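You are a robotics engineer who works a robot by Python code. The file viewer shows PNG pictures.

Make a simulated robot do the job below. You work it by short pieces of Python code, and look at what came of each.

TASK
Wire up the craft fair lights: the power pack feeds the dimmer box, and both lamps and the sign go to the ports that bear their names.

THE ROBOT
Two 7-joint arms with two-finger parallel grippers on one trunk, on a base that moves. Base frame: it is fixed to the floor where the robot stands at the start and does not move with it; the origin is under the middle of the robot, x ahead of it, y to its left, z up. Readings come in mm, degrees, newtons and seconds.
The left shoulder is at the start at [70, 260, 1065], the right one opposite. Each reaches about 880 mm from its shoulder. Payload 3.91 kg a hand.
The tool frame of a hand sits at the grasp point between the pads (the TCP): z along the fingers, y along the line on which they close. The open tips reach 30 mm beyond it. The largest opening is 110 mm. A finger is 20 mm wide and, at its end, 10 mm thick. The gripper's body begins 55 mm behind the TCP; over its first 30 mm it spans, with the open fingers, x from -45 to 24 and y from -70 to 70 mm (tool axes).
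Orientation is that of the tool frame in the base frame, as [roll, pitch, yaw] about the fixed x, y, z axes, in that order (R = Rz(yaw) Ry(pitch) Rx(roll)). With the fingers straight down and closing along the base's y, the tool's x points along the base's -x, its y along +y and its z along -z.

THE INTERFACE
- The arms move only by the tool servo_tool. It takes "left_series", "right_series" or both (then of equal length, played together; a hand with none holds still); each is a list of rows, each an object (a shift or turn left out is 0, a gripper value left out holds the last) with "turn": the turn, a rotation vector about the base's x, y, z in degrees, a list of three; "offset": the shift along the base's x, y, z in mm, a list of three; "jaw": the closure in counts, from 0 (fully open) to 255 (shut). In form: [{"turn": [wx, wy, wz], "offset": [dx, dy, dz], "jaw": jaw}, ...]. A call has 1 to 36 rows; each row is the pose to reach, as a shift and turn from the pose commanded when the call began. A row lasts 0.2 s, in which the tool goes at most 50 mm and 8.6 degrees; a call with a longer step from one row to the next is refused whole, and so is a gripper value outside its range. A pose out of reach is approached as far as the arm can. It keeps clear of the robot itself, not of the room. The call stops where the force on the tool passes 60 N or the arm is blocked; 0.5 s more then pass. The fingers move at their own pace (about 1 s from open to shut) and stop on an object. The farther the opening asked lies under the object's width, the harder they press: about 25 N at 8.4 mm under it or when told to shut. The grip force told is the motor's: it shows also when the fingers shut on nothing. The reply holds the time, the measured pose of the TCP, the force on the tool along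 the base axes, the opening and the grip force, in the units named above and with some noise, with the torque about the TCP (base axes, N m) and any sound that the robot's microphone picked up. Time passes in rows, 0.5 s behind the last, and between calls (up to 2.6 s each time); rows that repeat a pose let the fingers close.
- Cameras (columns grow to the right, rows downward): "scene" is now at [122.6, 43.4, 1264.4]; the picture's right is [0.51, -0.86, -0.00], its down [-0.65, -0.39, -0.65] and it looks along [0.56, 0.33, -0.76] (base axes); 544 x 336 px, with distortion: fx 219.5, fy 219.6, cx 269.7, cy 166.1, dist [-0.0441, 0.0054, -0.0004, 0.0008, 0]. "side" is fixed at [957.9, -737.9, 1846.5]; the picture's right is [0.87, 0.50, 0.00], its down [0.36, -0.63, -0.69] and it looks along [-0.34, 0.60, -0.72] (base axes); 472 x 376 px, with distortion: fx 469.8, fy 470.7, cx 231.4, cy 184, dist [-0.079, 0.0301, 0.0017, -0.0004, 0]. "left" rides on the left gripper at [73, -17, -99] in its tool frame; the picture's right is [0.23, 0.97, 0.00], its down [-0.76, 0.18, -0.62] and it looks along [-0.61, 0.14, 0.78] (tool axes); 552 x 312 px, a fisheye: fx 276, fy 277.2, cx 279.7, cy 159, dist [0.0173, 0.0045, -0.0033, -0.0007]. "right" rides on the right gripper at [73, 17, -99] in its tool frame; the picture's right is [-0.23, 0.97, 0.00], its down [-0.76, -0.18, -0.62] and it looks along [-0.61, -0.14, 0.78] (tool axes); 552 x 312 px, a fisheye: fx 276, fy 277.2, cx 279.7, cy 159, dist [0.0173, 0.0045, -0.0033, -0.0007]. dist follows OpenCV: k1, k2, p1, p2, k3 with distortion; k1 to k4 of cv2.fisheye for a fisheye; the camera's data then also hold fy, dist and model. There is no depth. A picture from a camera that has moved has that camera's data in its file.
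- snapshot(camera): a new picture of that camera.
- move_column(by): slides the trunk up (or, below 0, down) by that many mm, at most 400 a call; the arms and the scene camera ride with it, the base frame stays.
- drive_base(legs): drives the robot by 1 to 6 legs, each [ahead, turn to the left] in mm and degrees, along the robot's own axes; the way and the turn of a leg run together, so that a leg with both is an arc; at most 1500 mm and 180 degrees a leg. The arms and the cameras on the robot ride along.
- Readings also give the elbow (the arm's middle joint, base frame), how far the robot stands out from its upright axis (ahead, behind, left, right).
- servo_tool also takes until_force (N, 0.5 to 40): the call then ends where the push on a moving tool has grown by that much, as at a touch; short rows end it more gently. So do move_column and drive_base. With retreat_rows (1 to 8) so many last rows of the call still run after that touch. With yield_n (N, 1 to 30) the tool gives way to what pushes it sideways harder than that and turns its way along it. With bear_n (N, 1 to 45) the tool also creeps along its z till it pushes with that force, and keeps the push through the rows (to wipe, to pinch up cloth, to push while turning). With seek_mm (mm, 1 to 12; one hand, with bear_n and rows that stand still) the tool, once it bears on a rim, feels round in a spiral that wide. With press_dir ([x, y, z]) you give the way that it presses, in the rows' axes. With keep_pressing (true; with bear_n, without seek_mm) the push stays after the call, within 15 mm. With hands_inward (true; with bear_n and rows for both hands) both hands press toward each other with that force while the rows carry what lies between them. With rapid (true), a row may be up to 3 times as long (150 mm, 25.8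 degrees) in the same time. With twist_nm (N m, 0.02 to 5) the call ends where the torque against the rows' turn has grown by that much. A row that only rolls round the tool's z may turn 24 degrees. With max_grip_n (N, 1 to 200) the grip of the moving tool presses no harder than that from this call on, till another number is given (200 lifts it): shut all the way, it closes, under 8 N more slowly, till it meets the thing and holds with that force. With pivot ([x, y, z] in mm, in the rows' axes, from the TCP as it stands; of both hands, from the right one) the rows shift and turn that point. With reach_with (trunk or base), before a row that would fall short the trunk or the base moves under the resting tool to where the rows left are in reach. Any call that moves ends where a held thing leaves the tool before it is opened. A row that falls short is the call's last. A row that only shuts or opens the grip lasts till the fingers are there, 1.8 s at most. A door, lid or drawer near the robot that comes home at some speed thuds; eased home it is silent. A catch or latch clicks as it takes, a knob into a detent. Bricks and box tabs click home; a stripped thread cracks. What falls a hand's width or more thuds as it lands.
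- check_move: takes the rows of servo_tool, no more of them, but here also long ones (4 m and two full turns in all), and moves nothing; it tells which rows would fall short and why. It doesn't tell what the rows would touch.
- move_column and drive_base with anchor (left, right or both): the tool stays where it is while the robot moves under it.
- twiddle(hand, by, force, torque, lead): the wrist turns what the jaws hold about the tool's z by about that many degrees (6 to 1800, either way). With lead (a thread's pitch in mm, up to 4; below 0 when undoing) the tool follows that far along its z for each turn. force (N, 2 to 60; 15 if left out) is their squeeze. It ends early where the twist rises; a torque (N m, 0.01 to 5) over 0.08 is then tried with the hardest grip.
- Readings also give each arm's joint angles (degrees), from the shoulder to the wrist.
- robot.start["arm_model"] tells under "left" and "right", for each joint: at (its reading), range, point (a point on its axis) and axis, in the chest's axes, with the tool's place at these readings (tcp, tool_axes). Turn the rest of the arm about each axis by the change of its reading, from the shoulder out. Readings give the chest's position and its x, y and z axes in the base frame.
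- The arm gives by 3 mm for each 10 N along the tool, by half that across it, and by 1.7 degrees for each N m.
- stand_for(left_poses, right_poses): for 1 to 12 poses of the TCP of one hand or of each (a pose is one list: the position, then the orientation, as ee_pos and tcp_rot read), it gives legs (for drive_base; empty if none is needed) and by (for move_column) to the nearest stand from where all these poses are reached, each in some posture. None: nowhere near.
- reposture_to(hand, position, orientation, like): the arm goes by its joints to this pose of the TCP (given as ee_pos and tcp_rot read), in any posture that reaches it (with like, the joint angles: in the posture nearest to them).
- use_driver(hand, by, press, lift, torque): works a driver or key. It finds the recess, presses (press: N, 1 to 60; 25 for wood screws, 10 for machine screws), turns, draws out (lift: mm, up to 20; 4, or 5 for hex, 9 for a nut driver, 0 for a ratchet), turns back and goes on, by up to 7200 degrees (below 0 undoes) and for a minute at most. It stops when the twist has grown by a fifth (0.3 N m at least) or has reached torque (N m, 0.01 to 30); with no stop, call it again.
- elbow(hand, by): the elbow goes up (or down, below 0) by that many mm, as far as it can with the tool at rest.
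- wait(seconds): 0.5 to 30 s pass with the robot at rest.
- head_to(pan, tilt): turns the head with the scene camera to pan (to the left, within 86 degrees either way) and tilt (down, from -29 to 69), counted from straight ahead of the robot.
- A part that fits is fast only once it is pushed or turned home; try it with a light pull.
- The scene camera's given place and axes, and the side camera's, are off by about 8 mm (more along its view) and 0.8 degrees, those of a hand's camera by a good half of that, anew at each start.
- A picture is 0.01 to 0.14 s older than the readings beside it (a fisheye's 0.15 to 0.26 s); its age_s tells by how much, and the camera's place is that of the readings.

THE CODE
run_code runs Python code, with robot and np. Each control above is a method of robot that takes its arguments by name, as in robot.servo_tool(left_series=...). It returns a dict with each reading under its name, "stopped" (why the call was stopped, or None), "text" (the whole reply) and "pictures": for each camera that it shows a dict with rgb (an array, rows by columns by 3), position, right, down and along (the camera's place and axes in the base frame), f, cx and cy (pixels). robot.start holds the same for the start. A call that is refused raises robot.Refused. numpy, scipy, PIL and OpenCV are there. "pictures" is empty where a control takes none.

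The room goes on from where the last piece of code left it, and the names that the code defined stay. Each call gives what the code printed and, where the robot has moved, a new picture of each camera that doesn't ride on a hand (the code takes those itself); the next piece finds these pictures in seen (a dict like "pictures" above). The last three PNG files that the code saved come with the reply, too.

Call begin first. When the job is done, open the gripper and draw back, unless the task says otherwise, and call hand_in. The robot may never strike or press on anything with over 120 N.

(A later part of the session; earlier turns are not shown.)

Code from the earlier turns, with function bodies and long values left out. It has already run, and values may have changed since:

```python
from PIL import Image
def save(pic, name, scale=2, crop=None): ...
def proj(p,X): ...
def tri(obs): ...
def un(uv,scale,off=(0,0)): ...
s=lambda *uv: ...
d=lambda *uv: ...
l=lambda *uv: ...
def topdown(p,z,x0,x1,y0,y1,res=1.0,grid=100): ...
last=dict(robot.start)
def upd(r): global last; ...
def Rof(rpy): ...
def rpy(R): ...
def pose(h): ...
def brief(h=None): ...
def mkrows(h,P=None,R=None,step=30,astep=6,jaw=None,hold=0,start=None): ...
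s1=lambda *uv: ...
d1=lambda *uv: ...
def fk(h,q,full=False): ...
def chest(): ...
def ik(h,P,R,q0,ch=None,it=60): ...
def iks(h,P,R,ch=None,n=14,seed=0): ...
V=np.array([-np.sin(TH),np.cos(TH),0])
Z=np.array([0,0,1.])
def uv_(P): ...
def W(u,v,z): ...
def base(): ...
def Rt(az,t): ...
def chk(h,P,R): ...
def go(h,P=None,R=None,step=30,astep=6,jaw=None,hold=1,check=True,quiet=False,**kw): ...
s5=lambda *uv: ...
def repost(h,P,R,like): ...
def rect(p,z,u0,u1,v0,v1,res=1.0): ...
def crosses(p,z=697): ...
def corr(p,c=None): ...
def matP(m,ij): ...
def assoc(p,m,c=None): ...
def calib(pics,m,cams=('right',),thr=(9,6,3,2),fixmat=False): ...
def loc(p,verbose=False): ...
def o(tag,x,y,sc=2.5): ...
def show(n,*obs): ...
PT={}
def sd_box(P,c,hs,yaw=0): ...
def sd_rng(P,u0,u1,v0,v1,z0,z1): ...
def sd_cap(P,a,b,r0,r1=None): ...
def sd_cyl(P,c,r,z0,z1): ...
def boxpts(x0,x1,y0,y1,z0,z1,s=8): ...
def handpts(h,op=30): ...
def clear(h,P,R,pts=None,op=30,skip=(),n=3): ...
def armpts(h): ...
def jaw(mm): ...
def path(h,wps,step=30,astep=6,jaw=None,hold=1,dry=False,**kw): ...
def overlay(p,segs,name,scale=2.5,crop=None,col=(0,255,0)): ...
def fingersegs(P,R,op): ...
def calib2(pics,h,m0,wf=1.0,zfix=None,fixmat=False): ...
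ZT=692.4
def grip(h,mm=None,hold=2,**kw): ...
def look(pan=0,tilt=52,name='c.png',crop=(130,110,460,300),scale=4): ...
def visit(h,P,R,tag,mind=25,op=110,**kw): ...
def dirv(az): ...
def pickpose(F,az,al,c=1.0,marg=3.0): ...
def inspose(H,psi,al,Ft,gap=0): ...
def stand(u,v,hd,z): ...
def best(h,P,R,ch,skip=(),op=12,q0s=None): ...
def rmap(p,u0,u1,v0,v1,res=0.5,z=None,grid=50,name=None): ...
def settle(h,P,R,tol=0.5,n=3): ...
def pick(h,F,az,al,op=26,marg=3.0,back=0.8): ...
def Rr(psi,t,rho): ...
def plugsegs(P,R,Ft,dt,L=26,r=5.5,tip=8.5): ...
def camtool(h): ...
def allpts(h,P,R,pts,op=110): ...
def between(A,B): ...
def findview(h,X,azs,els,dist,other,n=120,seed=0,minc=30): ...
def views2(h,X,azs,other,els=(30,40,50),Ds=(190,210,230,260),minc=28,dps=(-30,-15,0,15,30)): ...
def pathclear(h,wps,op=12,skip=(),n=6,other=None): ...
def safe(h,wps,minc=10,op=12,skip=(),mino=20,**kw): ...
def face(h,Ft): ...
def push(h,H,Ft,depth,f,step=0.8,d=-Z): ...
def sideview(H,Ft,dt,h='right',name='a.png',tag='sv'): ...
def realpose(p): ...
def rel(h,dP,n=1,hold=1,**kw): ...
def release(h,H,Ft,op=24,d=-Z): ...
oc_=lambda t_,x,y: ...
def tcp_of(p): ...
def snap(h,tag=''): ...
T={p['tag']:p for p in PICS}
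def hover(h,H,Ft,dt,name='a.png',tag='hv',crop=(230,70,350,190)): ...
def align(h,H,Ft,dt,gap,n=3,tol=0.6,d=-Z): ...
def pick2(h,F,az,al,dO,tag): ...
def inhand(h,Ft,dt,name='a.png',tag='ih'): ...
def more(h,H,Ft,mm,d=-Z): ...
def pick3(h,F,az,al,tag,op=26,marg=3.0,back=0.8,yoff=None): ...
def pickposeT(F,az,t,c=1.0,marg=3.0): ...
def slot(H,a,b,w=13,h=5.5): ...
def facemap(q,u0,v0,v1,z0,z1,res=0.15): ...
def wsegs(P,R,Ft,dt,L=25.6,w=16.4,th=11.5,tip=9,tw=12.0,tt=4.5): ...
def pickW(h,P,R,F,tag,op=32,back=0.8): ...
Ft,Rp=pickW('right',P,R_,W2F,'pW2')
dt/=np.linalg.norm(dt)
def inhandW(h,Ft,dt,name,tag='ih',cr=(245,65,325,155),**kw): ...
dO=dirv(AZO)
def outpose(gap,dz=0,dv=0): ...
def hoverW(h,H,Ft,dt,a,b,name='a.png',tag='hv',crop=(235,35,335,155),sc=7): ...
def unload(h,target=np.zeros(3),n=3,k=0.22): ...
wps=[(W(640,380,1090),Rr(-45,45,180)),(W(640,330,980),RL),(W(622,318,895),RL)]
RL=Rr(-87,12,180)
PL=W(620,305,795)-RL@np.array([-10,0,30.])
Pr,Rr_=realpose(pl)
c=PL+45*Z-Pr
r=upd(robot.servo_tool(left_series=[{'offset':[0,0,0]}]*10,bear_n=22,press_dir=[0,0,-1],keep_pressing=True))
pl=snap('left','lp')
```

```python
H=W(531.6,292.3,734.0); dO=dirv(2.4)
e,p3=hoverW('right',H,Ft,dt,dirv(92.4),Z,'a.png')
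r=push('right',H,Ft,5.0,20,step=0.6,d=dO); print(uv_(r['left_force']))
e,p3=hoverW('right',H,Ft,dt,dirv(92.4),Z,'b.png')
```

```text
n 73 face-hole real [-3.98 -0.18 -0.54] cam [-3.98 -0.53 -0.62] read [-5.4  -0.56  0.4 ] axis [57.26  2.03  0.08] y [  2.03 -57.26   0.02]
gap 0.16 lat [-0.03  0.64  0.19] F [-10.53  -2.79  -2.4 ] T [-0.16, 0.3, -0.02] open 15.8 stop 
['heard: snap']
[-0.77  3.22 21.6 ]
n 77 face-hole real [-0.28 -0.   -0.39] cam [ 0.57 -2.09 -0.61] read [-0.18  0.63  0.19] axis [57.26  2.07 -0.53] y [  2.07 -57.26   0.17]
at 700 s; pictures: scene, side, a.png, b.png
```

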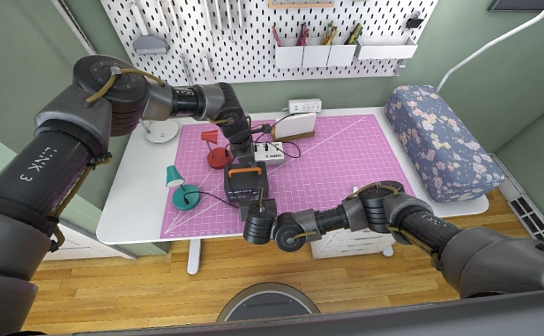

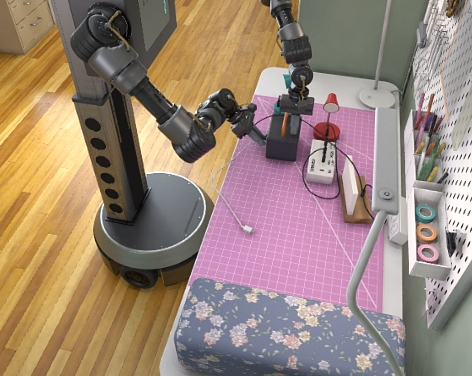

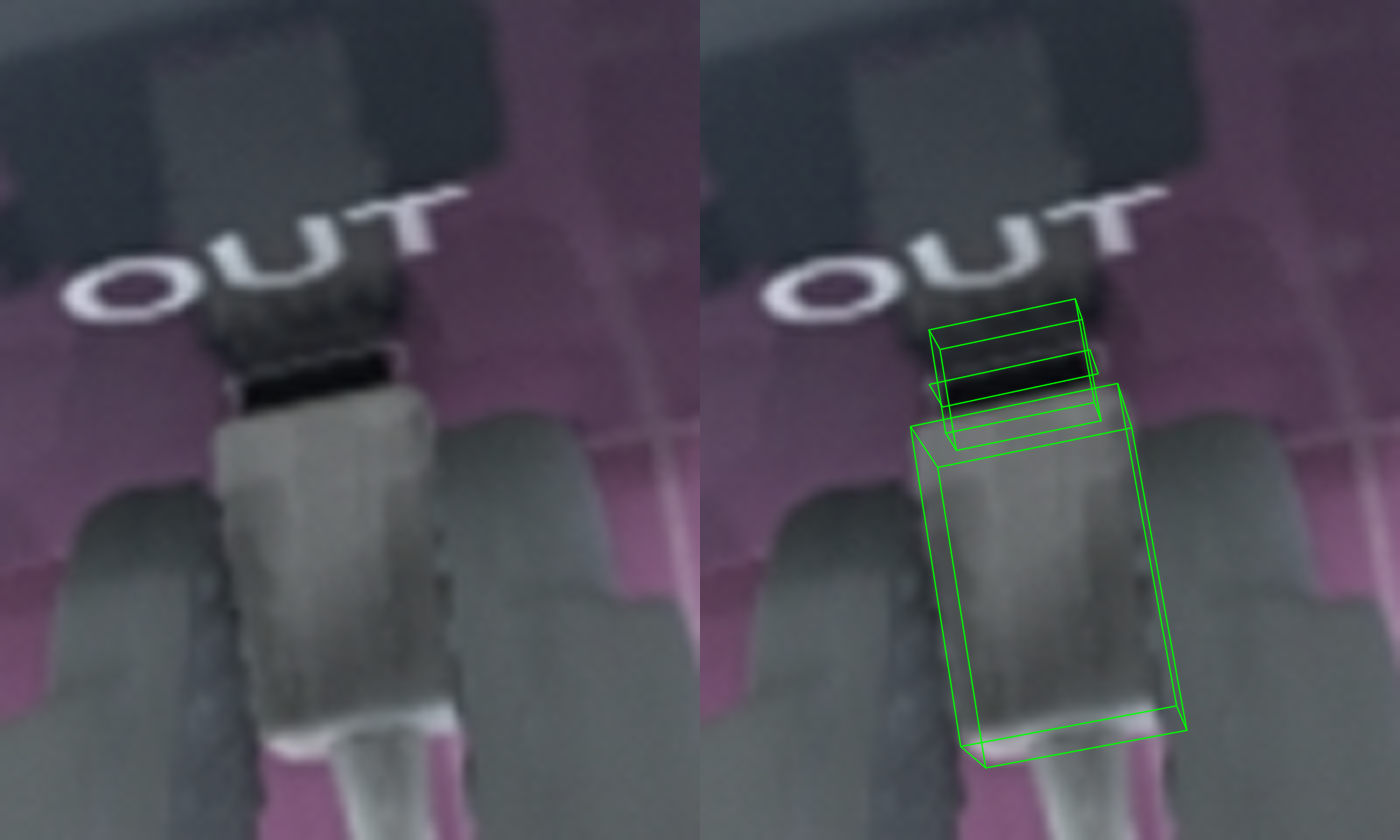

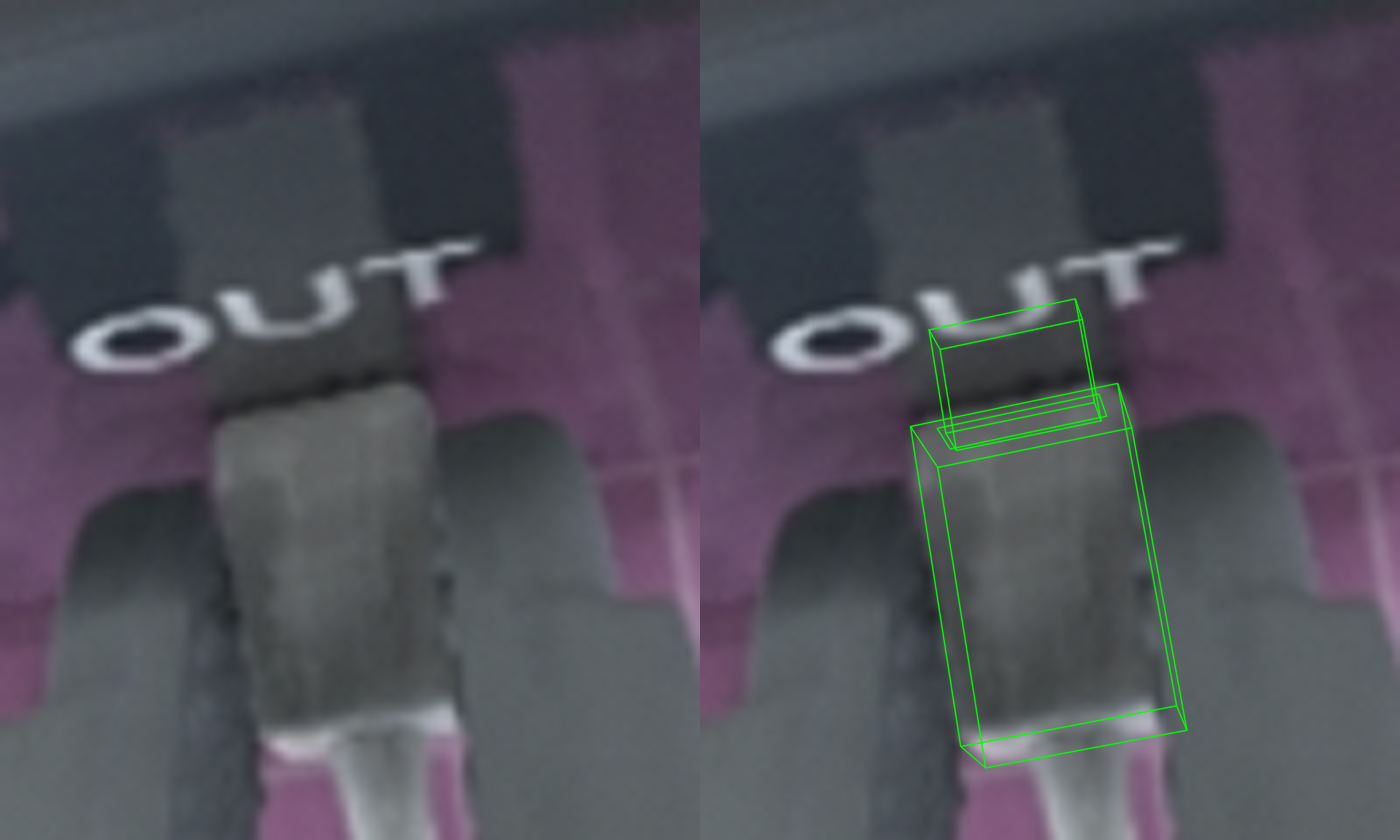

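```python
more('right',H,Ft,1.5,d=dO)
e,p3=hoverW('right',H,Ft,dt,dirv(92.4),Z,None)
rel('right',-2.5*dO,n=3,hold=1)
unload('right',2.0*dO,n=5)
e,p3=hoverW('right',H,Ft,dt,dirv(92.4),Z,'a.png')
rel('right',0.4*dO,hold=0); grip('right',27,hold=3)
P,R=pose('right')
r=safe('right',[(P-50*R[:,2],R)],minc=8,op=30,step=6,skip=[('fing','pack')],until_force=4,mino=25)
p3=snap('right','r0'); save(p3,'c.png',2.5)
```

```text
[-0.09  0.6   0.19] F [-10.6   -2.55  -2.48] [] None
n 76 face-hole real [-0.03 -0.01 -0.39] cam [ 0.67 -2.13 -0.57] read [-0.09  0.6   0.19] axis [57.26  2.09 -0.66] y [  2.1  -57.26   0.19]
F [-6.45 -1.95 -2.75]
F [-1.22  0.06 -1.31]
F [-1.4   0.1  -1.15]
F [-1.54  0.39 -1.09]
F [ 1.26 -0.11  0.47]
n 78 face-hole real [-0.04 -0.06 -0.46] cam [ 1.22 -1.34 -0.01] read [-0.04  0.5   0.1 ] axis [57.26  2.12  0.13] y [  2.12 -57.26   0.  ]
right open 26.0 gf 0.0 F [0.  0.1 0.4] stop None
([(41, 'fing', 'table'), (61, 'body', 'pack'), (68, 'fing', 'handle')], 'jointmargin', 21, 'other arm', 52)
right uvz [464.57 289.89 792.5 ] F [-0.5  0.7 -0.1] open 26.0 q [  52    7 -117  105   33  -95  -97] stop None []
at 711 s; pictures: scene, side, a.png, c.png
```

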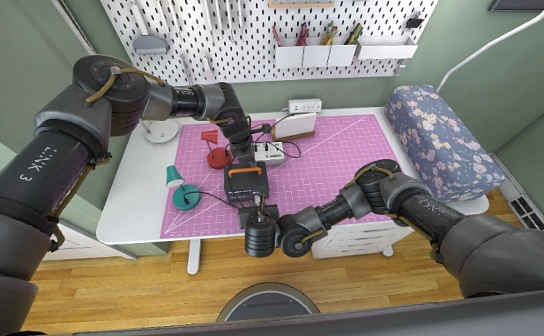

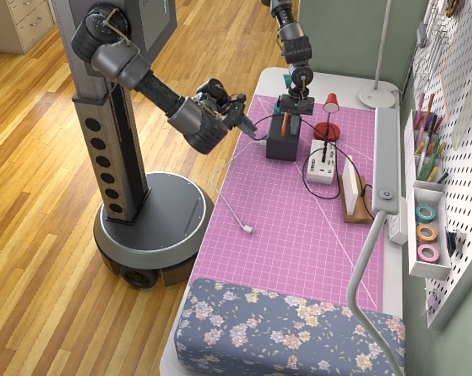

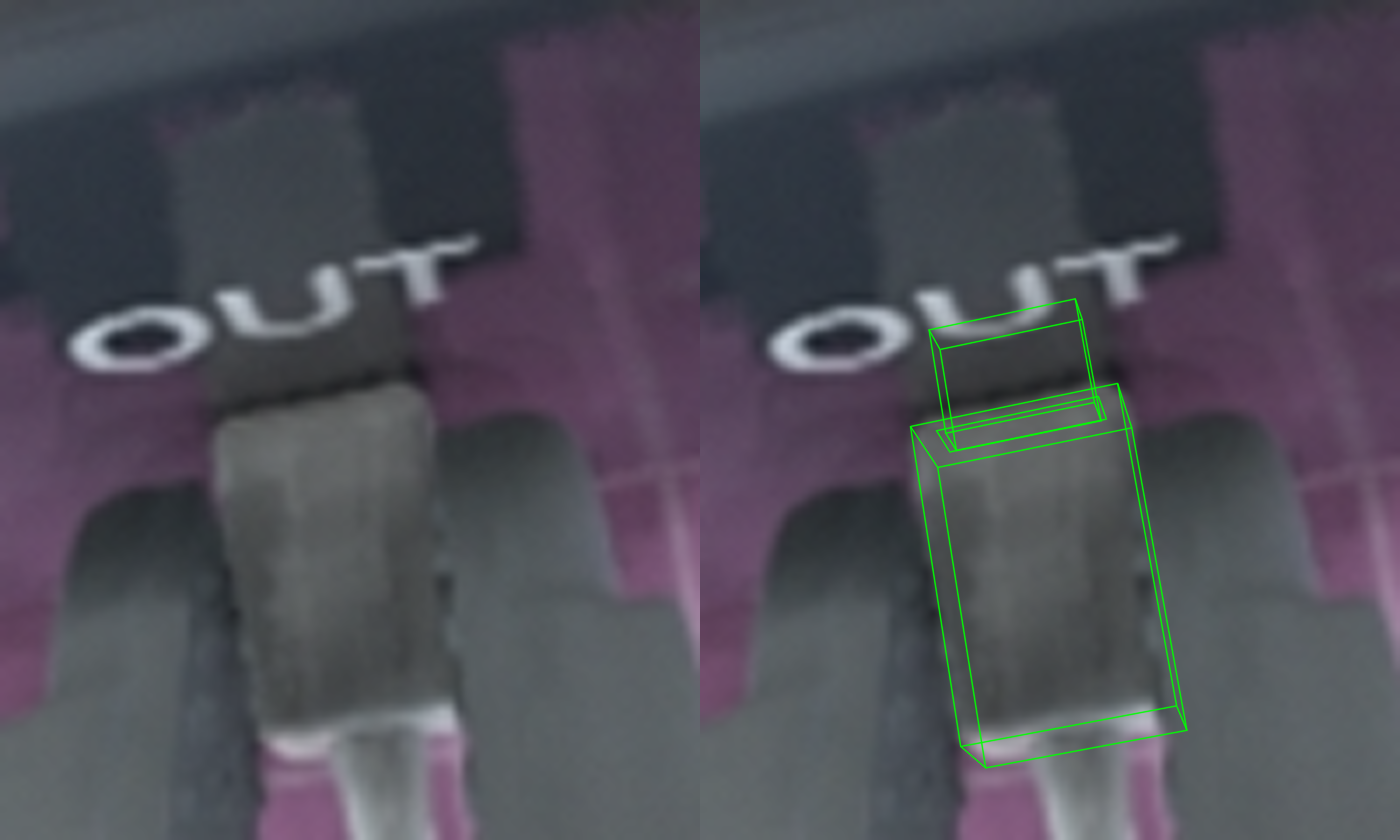

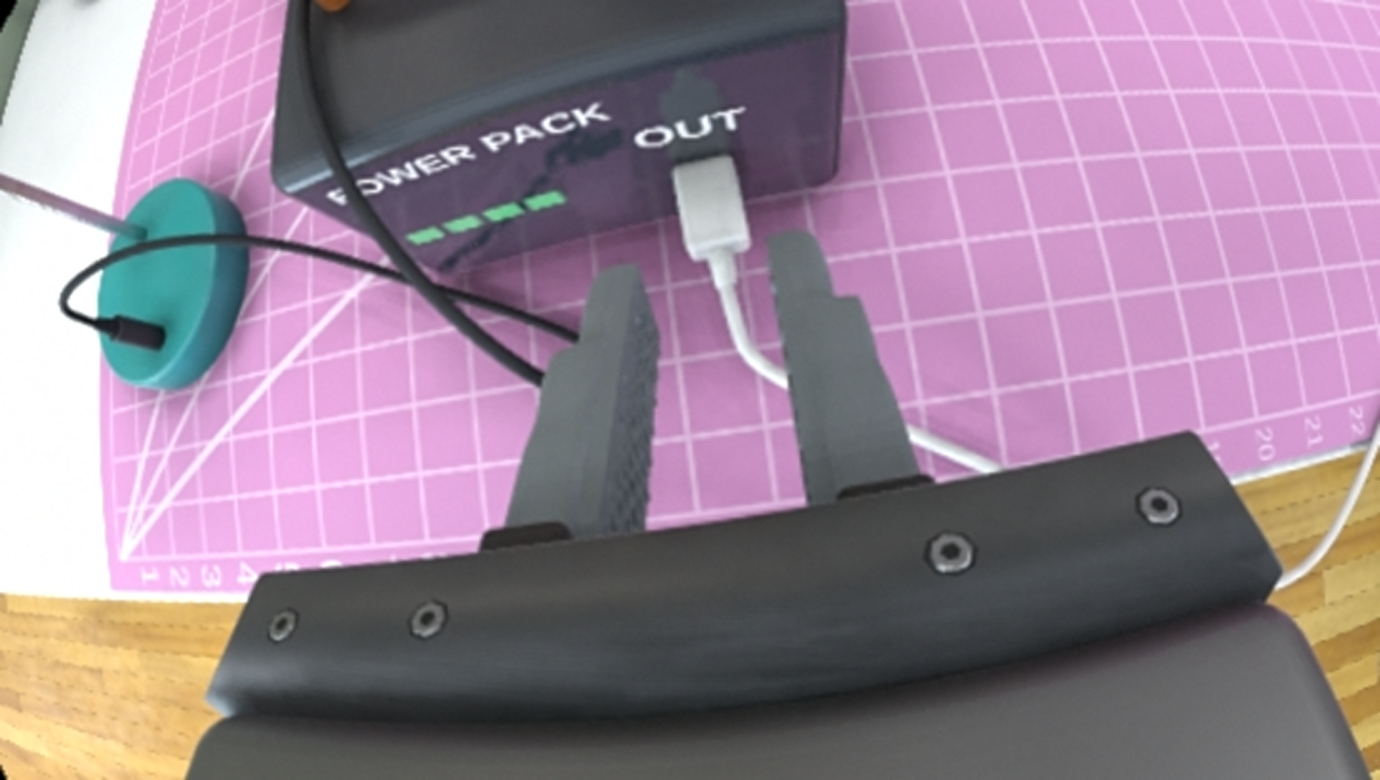

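```python
P,R=pose('left')
r=path('left',[(P+8*Z,R),(P+75*Z,R)],step=8)
r=safe('left',[(W(640,330,980),Rr(-80,20,180)),(W(640,380,1090),Rr(-45,45,180)),(W(592,400,1175),Rr(-18,60,180))],minc=20,op=12,step=25,mino=35)
r=safe('right',[(W(480,200,830),Rr(5,45,-180)),(W(540,60,830),Rr(10,35,-180)),(W(535,-65,800),Rr(5,22,-180))],minc=20,op=30,step=20,jaw=jaw(60))
p3=snap('right','w1'); save(p3,'c.png',2.5); rmap(loc(p3),500,600,-120,-20,0.1,ZT+10.5,grid=20,name='a.png')
```

```text
left uvz [620.29 301.71 888.7 ] F [-0.4 -0.3  0.8] open 0.0 q [  95    2 -123   74  -47   17 -100] stop None []
([(43, 'fing', 'handle'), (77, 'fing', 'pack'), (92, 'elbow', 'lwall'), (112, 'upper', 'lwall')], 'jointmargin', 12, 'other arm', 88)
left uvz [ 592.59  399.78 1175.2 ] F [ 0.3 -0.6  0.2] open 0.0 q [ 121   28 -108  132  -64  -41   -6] stop None []
([(28, 'fing', 'pack'), (71, 'fing', 'handle'), (76, 'fing', 'table'), (115, 'body', 'pack')], 'jointmargin', 0, 'other arm', 227)
Traceback (most recent call last):
  File "code156", line 4, in <module>
    r=safe('right',[(W(480,200,830),Rr(5,45,-180)),(W(540,60,830),Rr(10,35,-180)),(W(535,-65,800),Rr(5,22,-180))],minc=20,op=30,step=20,jaw=jaw(60))
  File "code46", line 20, in safe
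    return path(h,wps,**kw)
  File "code24", line 24, in path
    if 'would fall short' in t: raise Exception(t)
                                ^^^^^^^^^^^^^^^^^^
Exception: right hand would fall short: row 13, 14, 15, 16, 17, 18, 19, 20, 21 (row 13: the arm would meet the robot's body; short by 5.0 mm and 0.0 degrees; another posture of the arm reaches the last pose; with reach_with the robot looks for a place from which the rows are in reach)
at 718 s; pictures: scene, side
```

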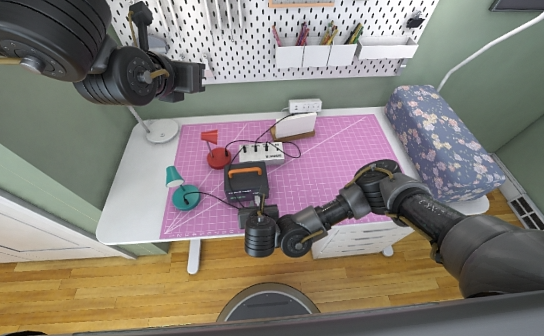

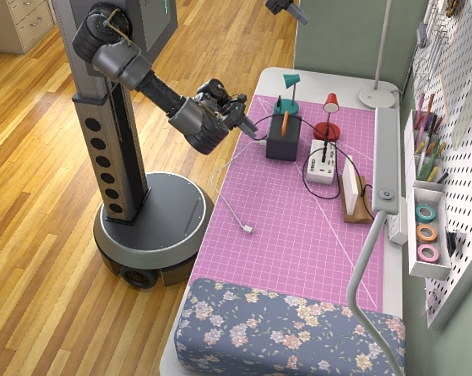

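```python
for wps in [[(W(480,200,820),Rr(5,50,-180)),(W(540,60,830),Rr(15,55,-180)),(W(560,-80,830),Rr(10,50,-180)),(W(535,-65,800),Rr(5,25,-180))],
            [(W(480,200,820),Rr(10,55,-180)),(W(560,60,830),Rr(30,60,-180)),(W(600,-80,830),Rr(20,50,-180)),(W(535,-65,800),Rr(5,25,-180))]]:
    print(pathclear('right',wps,op=30)); print(path('right',wps,step=25,dry=True))
```

```text
([(26, 'fing', 'pack'), (71, 'fing', 'handle'), (75, 'fing', 'table'), (115, 'body', 'pack')], 'jointmargin', -1, 'other arm', 125)
right hand would fall short: row 8, 9, 10, 11, 12, 13, 14, 15, 16, 17, 18, 19, 20, 21, 22, 23 (row 8: joint 3 at its end (1 is at the shoulder); short by 16.0 mm and 1.0 degrees; another posture of the arm reaches the last pose; with reach_with the robot looks for a place from which the rows are in reach)
([(26, 'fing', 'pack'), (71, 'fing', 'handle'), (75, 'fing', 'table'), (125, 'body', 'table')], 'jointmargin', -1, 'other arm', 129)
right hand would fall short: row 7, 8, 9, 10, 11, 12, 13, 14, 15, 16, 17, 18, 19, 20, 21, 22, 23 (row 7: joint 3, 5 at its end (1 is at the shoulder); short by 18.0 mm and 2.0 degrees; another posture of the arm reaches the last pose; with reach_with the robot looks for a place from which the rows are in reach)
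at 718 s; pictures: scene, side
```

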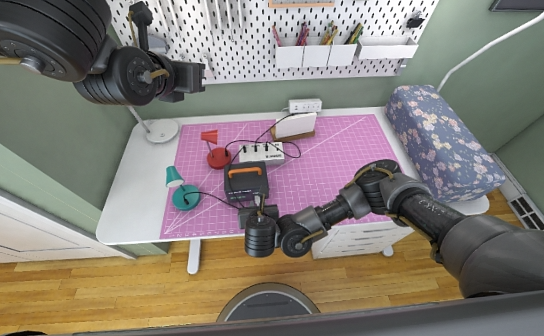

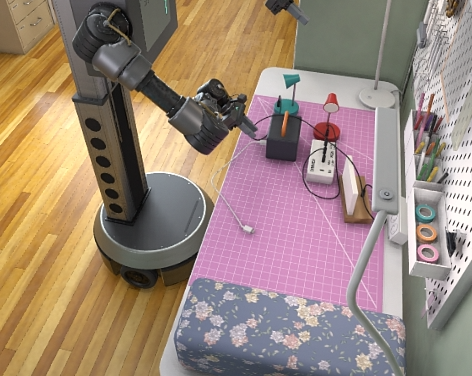

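```python
r=safe('right',[(W(462,200,815),Rr(10,52,-180))],minc=20,op=30,step=20)
print(uv_(np.array(last['right_elbow'])))
r=upd(robot.elbow(hand='right',by=-80)); print(r['stopped'],np.round(r['right_joint angles']),uv_(np.array(r['right_elbow'])),uv_(pose('right')[0]))
wps=[(W(500,80,830),Rr(20,55,-180)),(W(560,-90,830),Rr(5,45,-180)),(W(535,-65,800),Rr(5,25,-180))]
print(pathclear('right',wps,op=30)); print(path('right',wps,step=20,dry=True))
```

```text
([(34, 'fing', 'pack'), (74, 'fing', 'table'), (79, 'fing', 'handle')], 'jointmargin', 21, 'other arm', 230)
right uvz [461.03 200.8  815.8 ] F [-0.7 -0.6 -0.2] open 26.0 q [  76    7 -148  120   22  -92  -60] stop None []
[ 468.84  -10.16 1122.  ]
None [  59.   19. -111.  120.  -44.  -93.  -33.] [ 415.14  -78.81 1038.4 ] [460.32 202.35 815.1 ]
([(56, 'fing', 'pack'), (76, 'fing', 'table'), (100, 'fing', 'handle'), (129, 'body', 'table')], 'jointmargin', -1, 'other arm', 128)
right hand would fall short: row 5, 6, 7, 8, 9, 10, 11, 12, 13, 14, 15, 16, 17, 18, 19, 20, 21, 22 (row 5: joint 3, 5 at its end (1 is at the shoulder); short by 4.0 mm and 0.0 degrees; another posture of the arm reaches the last pose; with reach_with the robot looks for a place from which the rows are in reach)
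at 722 s; pictures: scene, side
```

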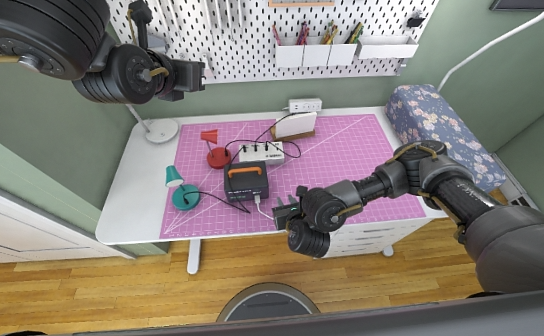

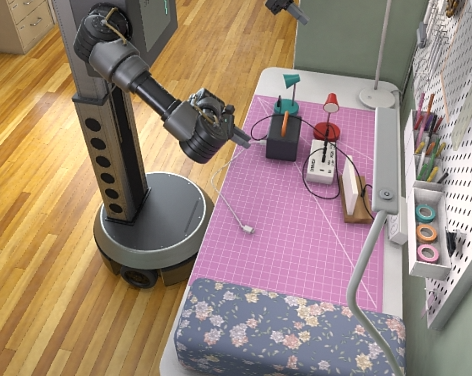

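```python
def jsweep(h,q1,op=30,n=12):
    q0=np.array(last[h+'_joint angles']); c,C=chest(); out=[]
    for s in np.linspace(0,1,n+1):
        q=q0+(np.array(q1)-q0)*s; p,R_,pts,axs=fk(h,q,True); P=C@p+c; R_=C@R_; pts=pts@C.T+c
        print(round(s,2),uv_(P).round(),clear(h,P,R_,pts,op=op,n=2))
Pt,Rt_=W(560,-40,900),Rr(10,42,-180)
q1,e,m,pts=ik('right',Pt,Rt_,np.array([58,66,-101,112,-5,-43,-86.]),it=80); print(q1.round(),e,m)
jsweep('right',q1)
```

```text
[ 57.  62. -76. 122. -43. -47. -67.] 8.793685654490405e-13 21.82579513002524
0.0 [460. 203. 815.] [(49, 'fing', 'pack'), (95, 'fing', 'handle')]
0.08 [471. 185. 814.] [(51, 'fing', 'pack'), (95, 'fing', 'handle')]
0.17 [482. 167. 814.] [(62, 'fing', 'pack'), (94, 'fing', 'table')]
0.25 [492. 148. 816.] [(78, 'fing', 'pack'), (95, 'fing', 'table')]
0.33 [502. 129. 819.] [(96, 'fing', 'pack'), (98, 'fing', 'table')]
0.42 [512. 109. 824.] [(102, 'fing', 'table'), (116, 'fing', 'pack')]
0.5 [521.  89. 830.] [(108, 'fing', 'table'), (135, 'body', 'pack')]
0.58 [529.  68. 838.] [(116, 'fing', 'table'), (152, 'body', 'pack')]
0.67 [537.  47. 847.] [(125, 'fing', 'table'), (166, 'body', 'table')]
0.75 [544.  26. 858.] [(136, 'fing', 'table'), (177, 'body', 'table')]
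0.83 [551.   4. 870.] [(149, 'fing', 'table'), (190, 'body', 'table')]
0.92 [556. -18. 884.] [(163, 'fing', 'table'), (203, 'body', 'table')]
1.0 [560. -40. 900.] [(179, 'fing', 'table'), (218, 'body', 'table')]
at 722 s; pictures: none, as the robot has not moved
```

```python
r=repost('right',Pt,Rt_,q1)
r=safe('right',[(W(535,-65,800),Rr(5,22,-180))],minc=20,op=30,step=20,jaw=jaw(60))
p3=snap('right','w1'); save(p3,'c.png',2.5); rmap(loc(p3),500,600,-120,-20,0.1,ZT+10.5,grid=20,name='a.png')
```

```text
right uvz [560.76 -39.8  900.3 ] q [ 58  62 -80 122 -41 -47 -67] elbow [ 285.76 -301.74 1134.9 ] stop None
([(76, 'fing', 'table'), (142, 'body', 'table'), (175, 'wrist', 'table'), (212, 'body', 'cushion')], 'jointmargin', 24, 'other arm', 387)
right uvz [533.3  -66.23 800.6 ] F [-0.3 -0.6 -0.6] open 60.0 q [ 57  56 -83 108 -55 -37 -58] stop None []
at 726 s; pictures: scene, side, c.png, a.png
```

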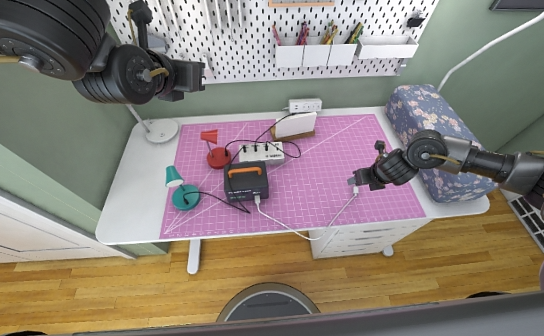

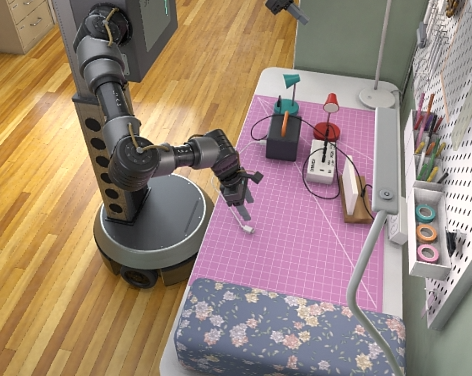

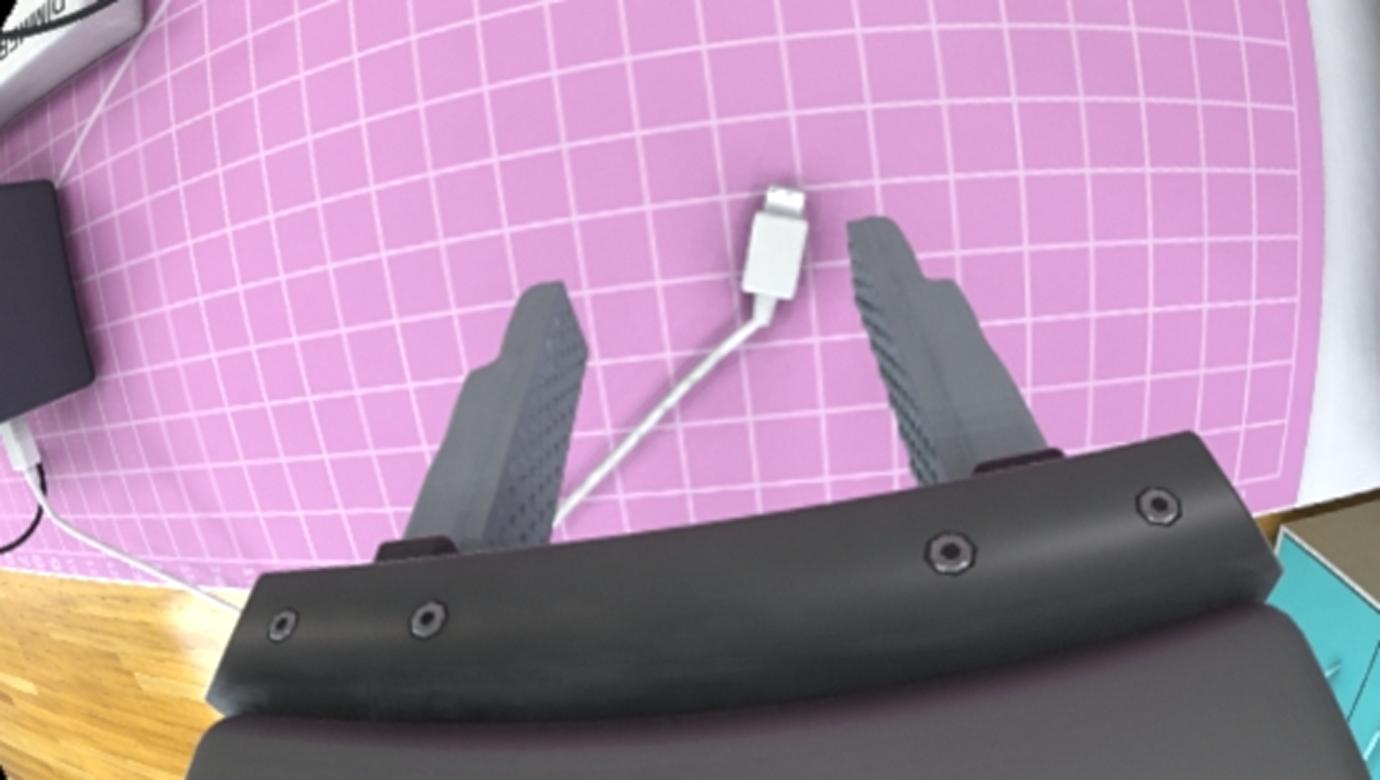

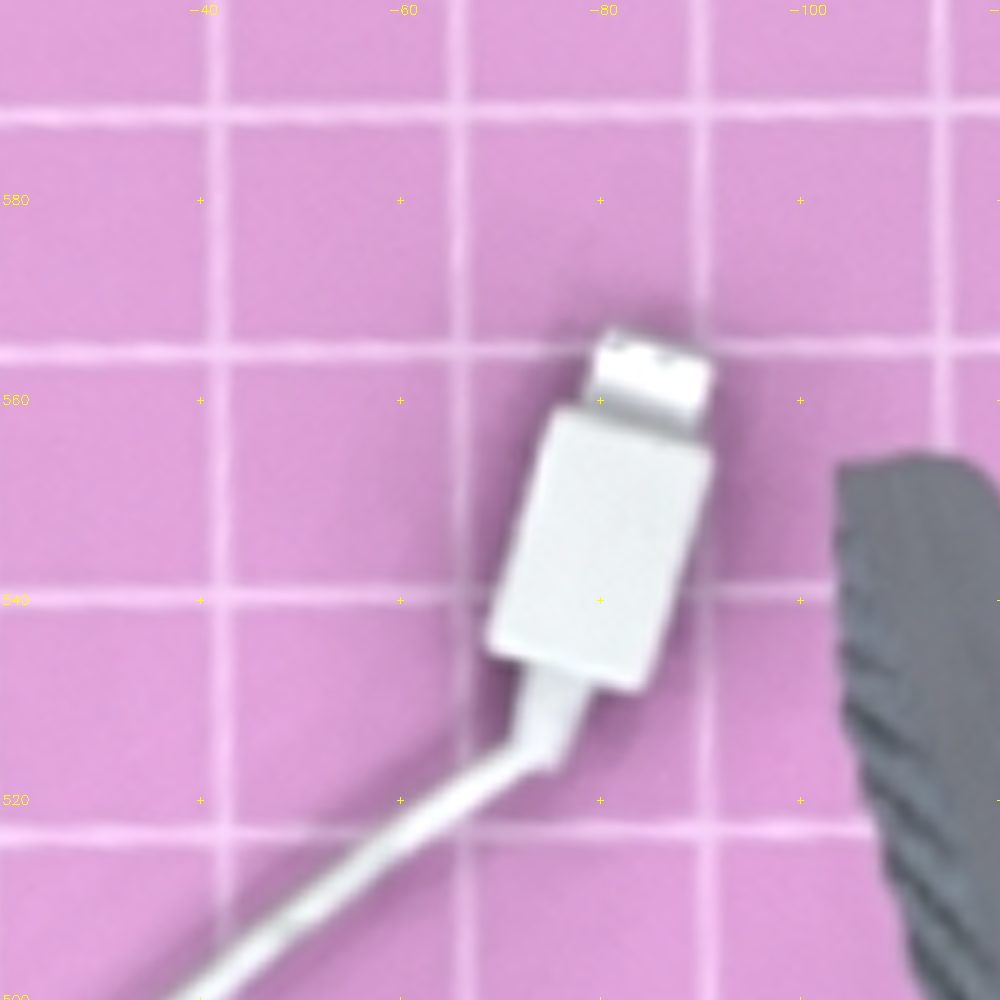

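```python
W1F=W(557.4,-83.55,ZT+5.2); W1az=-16.0; H=PT['IN']
for al in [35,40,45]:
  P,R_,Ft_,dt_=pickpose(W1F,W1az,al,marg=3.5)
  Pi,Ri=inspose(H,90.5,al,Ft_,0)
  print('al',al)
  for u in [42,140,180,225]:
    ch=stand(u,279,0,1240)
    print('  ',u,'pick',best('right',P,R_,ch,skip=[('fing','table')],q0s=(90,)),'IN',best('right',Pi,Ri,ch,skip=[('fing','dimmer')],q0s=(-110,)))
```

```text
al 35
   42 pick (42, [34, 52, -76, 102, -19, -59, 109], [(46, 'cam', 'table'), (63, 'body', 'table')]) IN None
   140 pick (29, [26, 58, -87, 115, 13, -65, 90], [(46, 'cam', 'table'), (63, 'body', 'table')]) IN (37, [65, 21, -110, 51, -15, 42, -132], [(9, 'body', 'panel'), (38, 'body', 'signbase')])
   180 pick (25, [19, 58, -89, 119, 37, -65, 71], [(46, 'cam', 'table'), (63, 'body', 'table')]) IN (38, [63, 27, -107, 64, -17, 33, -134], [(9, 'body', 'panel'), (38, 'body', 'signbase')])
   225 pick (22, [4, 56, -82, 122, 57, -62, 49], [(46, 'cam', 'table'), (63, 'body', 'table')]) IN (36, [61, 32, -105, 76, -18, 25, -136], [(9, 'body', 'panel'), (38, 'body', 'signbase')])
al 40
   42 pick (41, [33, 52, -82, 103, 1, -61, 97], [(34, 'cam', 'table'), (57, 'body', 'table')]) IN None
   140 pick (30, [21, 55, -90, 114, 41, -63, 67], [(34, 'cam', 'table'), (57, 'body', 'table')]) IN (37, [67, 21, -110, 54, -20, 37, -133], [(8, 'body', 'panel'), (44, 'fing', 'table')])
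   180 pick (27, [10, 54, -85, 117, 57, -60, 50], [(34, 'cam', 'table'), (57, 'body', 'table')]) IN (37, [65, 27, -107, 67, -22, 28, -135], [(8, 'body', 'panel'), (44, 'fing', 'table')])
   225 pick (20, [-6, 51, -71, 120, 64, -54, 36], [(34, 'cam', 'table'), (57, 'body', 'table')]) IN (36, [62, 32, -104, 78, -23, 20, -136], [(8, 'body', 'panel'), (44, 'fing', 'table')])
al 45
   42 pick (42, [31, 51, -87, 102, 22, -60, 82], [(22, 'cam', 'table'), (51, 'body', 'table')]) IN None
   140 pick (27, [14, 51, -86, 112, 57, -58, 51], [(22, 'cam', 'table'), (51, 'body', 'table')]) IN (37, [68, 21, -110, 56, -26, 32, -134], [(7, 'body', 'panel'), (44, 'fing', 'table')])
   180 pick (21, [0, 49, -74, 115, 63, -53, 39], [(22, 'cam', 'table'), (51, 'body', 'table')]) IN (38, [66, 26, -106, 69, -27, 23, -134], [(7, 'body', 'panel'), (44, 'fing', 'table')])
   225 pick (19, [-14, 47, -63, 118, 65, -47, 30], [(22, 'cam', 'table'), (51, 'body', 'table')]) IN (37, [63, 31, -103, 80, -28, 14, -135], [(7, 'body', 'panel'), (44, 'fing', 'table')])
at 726 s; pictures: none, as the robot has not moved
```

```python
al=40
P,R_,Ft,dt=pickpose(W1F,W1az,al,marg=3.5)
r=safe('right',[(W(560,-90,830),Rr(0,30,-180)),(None,Rr(0,30,-90))],minc=20,op=30,step=25,astep=7.5,jaw=jaw(32))
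r=safe('right',[(None,Rr(-5,35,0)),(P+25*Z,R_)],minc=20,op=30,step=20,astep=7.5,skip=[('fing','table')])
p3=snap('right','g3'); q3=loc(p3); print(len(p3['X'])); cr=(235,40,335,130); save(p3,'c.png',2.5)
Image.fromarray(np.hstack([overlay(q3,[],None,7,cr),overlay(q3,wsegs(P,R_,Ft,dt,th=10.4),None,7,cr)])).save('a.png')
```

```text
([(82, 'fing', 'table'), (144, 'body', 'table'), (150, 'cam', 'cushion'), (179, 'body', 'cushion')], 'jointmargin', 29, 'other arm', 410)
right uvz [561.53 -89.41 828.  ] F [-0.6 -0.4 -0.2] open 31.7 q [ 48  58 -68 108 -53 -43  28] stop None []
([(59, 'cam', 'table'), (82, 'body', 'table'), (103, 'wrist', 'table'), (150, 'cam', 'cushion')], 'jointmargin', 33, 'other arm', 410)
right uvz [527.95 -75.02 747.8 ] F [0.  0.3 0.5] open 31.7 q [ 26  53 -68 107  -5 -63  93] stop None []
109
at 733 s; pictures: scene, side, c.png, a.png
```

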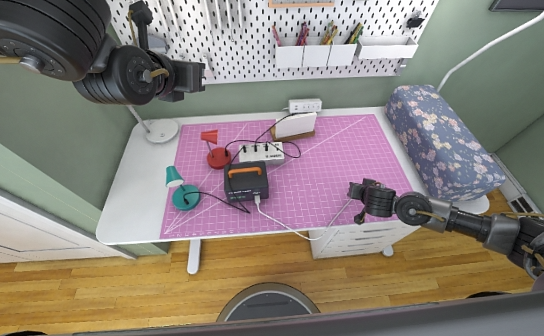

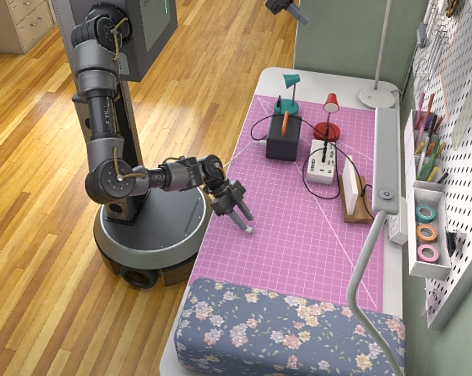

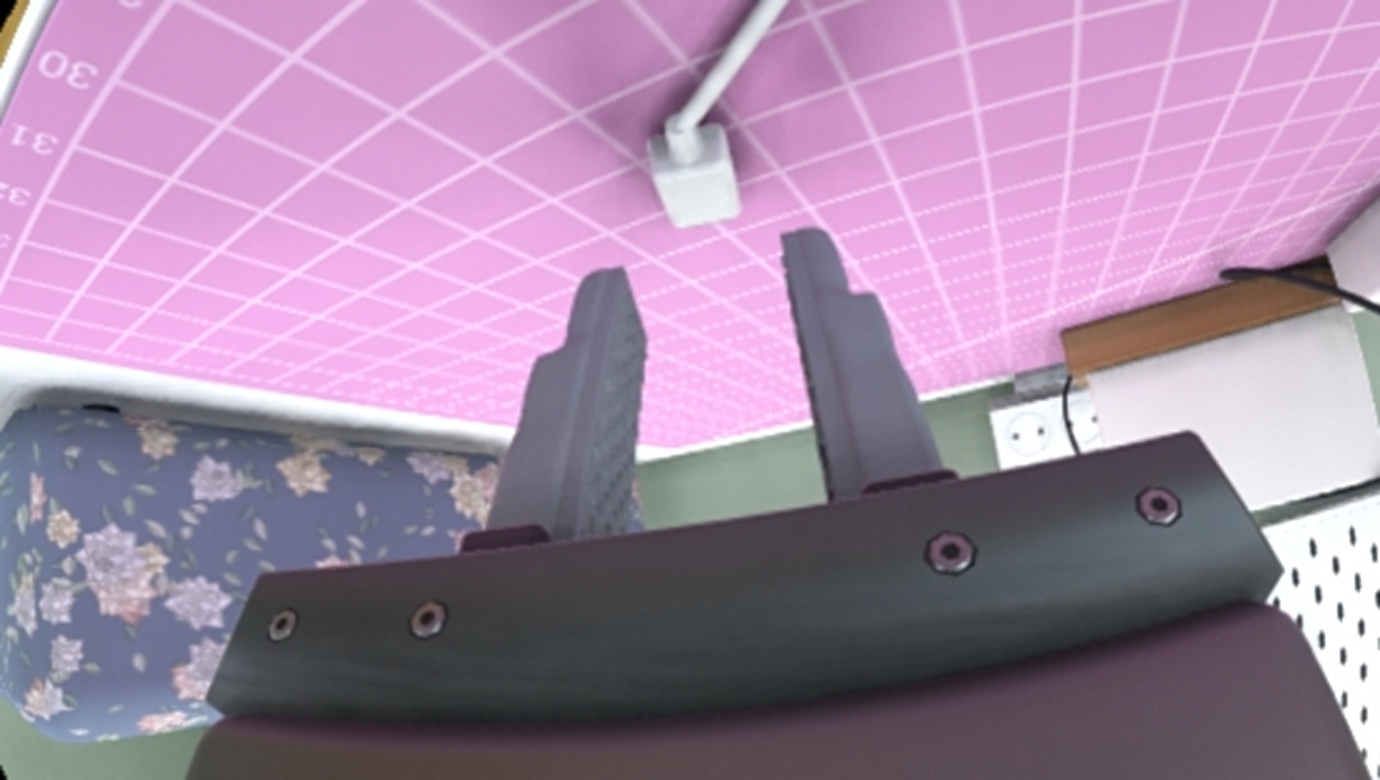

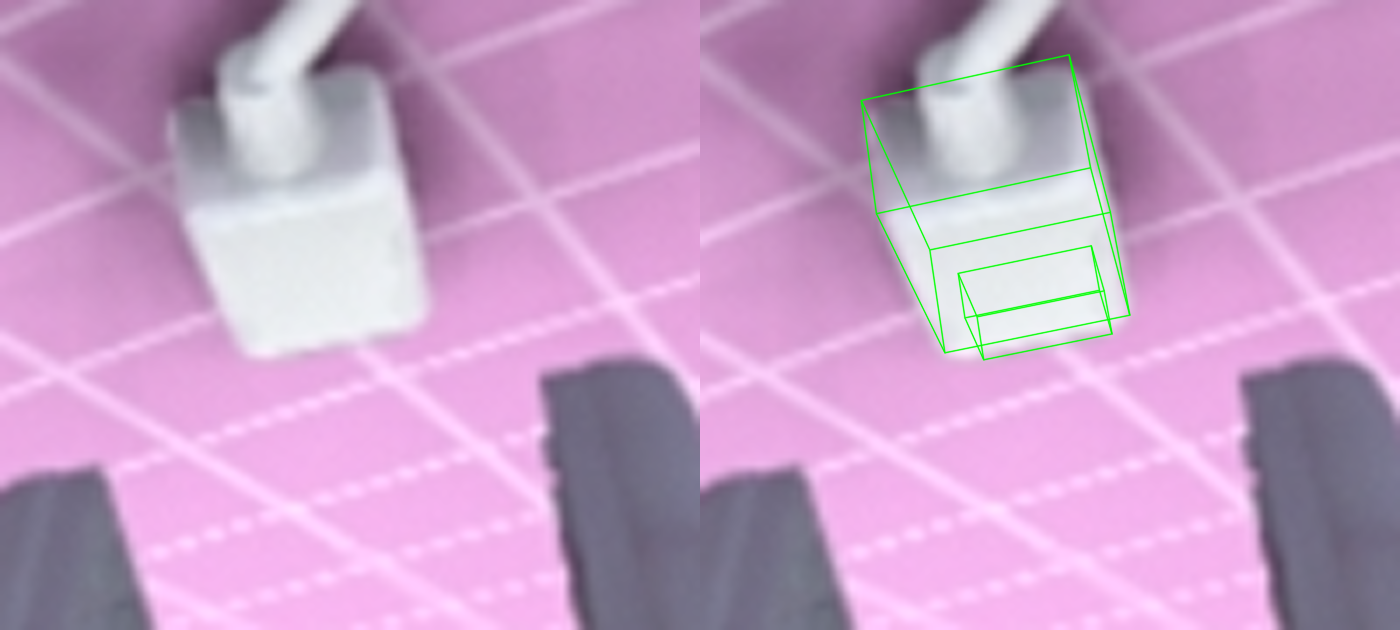

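```python
W1F=W(557.4,-83.55,ZT+5.75)
P,R_,Ft,dt=pickpose(W1F,W1az,al,marg=3.5)
Ft,Rp=pickW('right',P,R_,W1F,'pW1'); Ft[1]=0.55; dt=Rp.T@dirv(W1az); print(dt); dt[1]=0; dt/=np.linalg.norm(dt)
inhandW('right',Ft,dt,'a.png',th=11,cr=(245,75,325,150))
rel('right',25*Z+8*V,n=3)
p3=inhandW('right',Ft,dt,'b.png',th=11,cr=(245,75,325,150))
```

```text
right uvz [527.48 -75.61 730.7 ] F [0.1 0.2 0.3] open 31.7 q [ 26  51 -70 104  -1 -62  91] stop None []
hover err [-0.15  0.02  1.54] 88 rot err [-0.15 -0.3  -0.31]
touch True 0.6907906095652834
right open 15.8 gf 25.3 F [ 0.1 -0.2  0.3] stop None
Ft by camera [-7.87  0.53 38.56] 76 up in tool [-0.65 -0.   -0.76]
[-0.76  0.01  0.65]
at 739 s; pictures: scene, side, a.png, b.png
```

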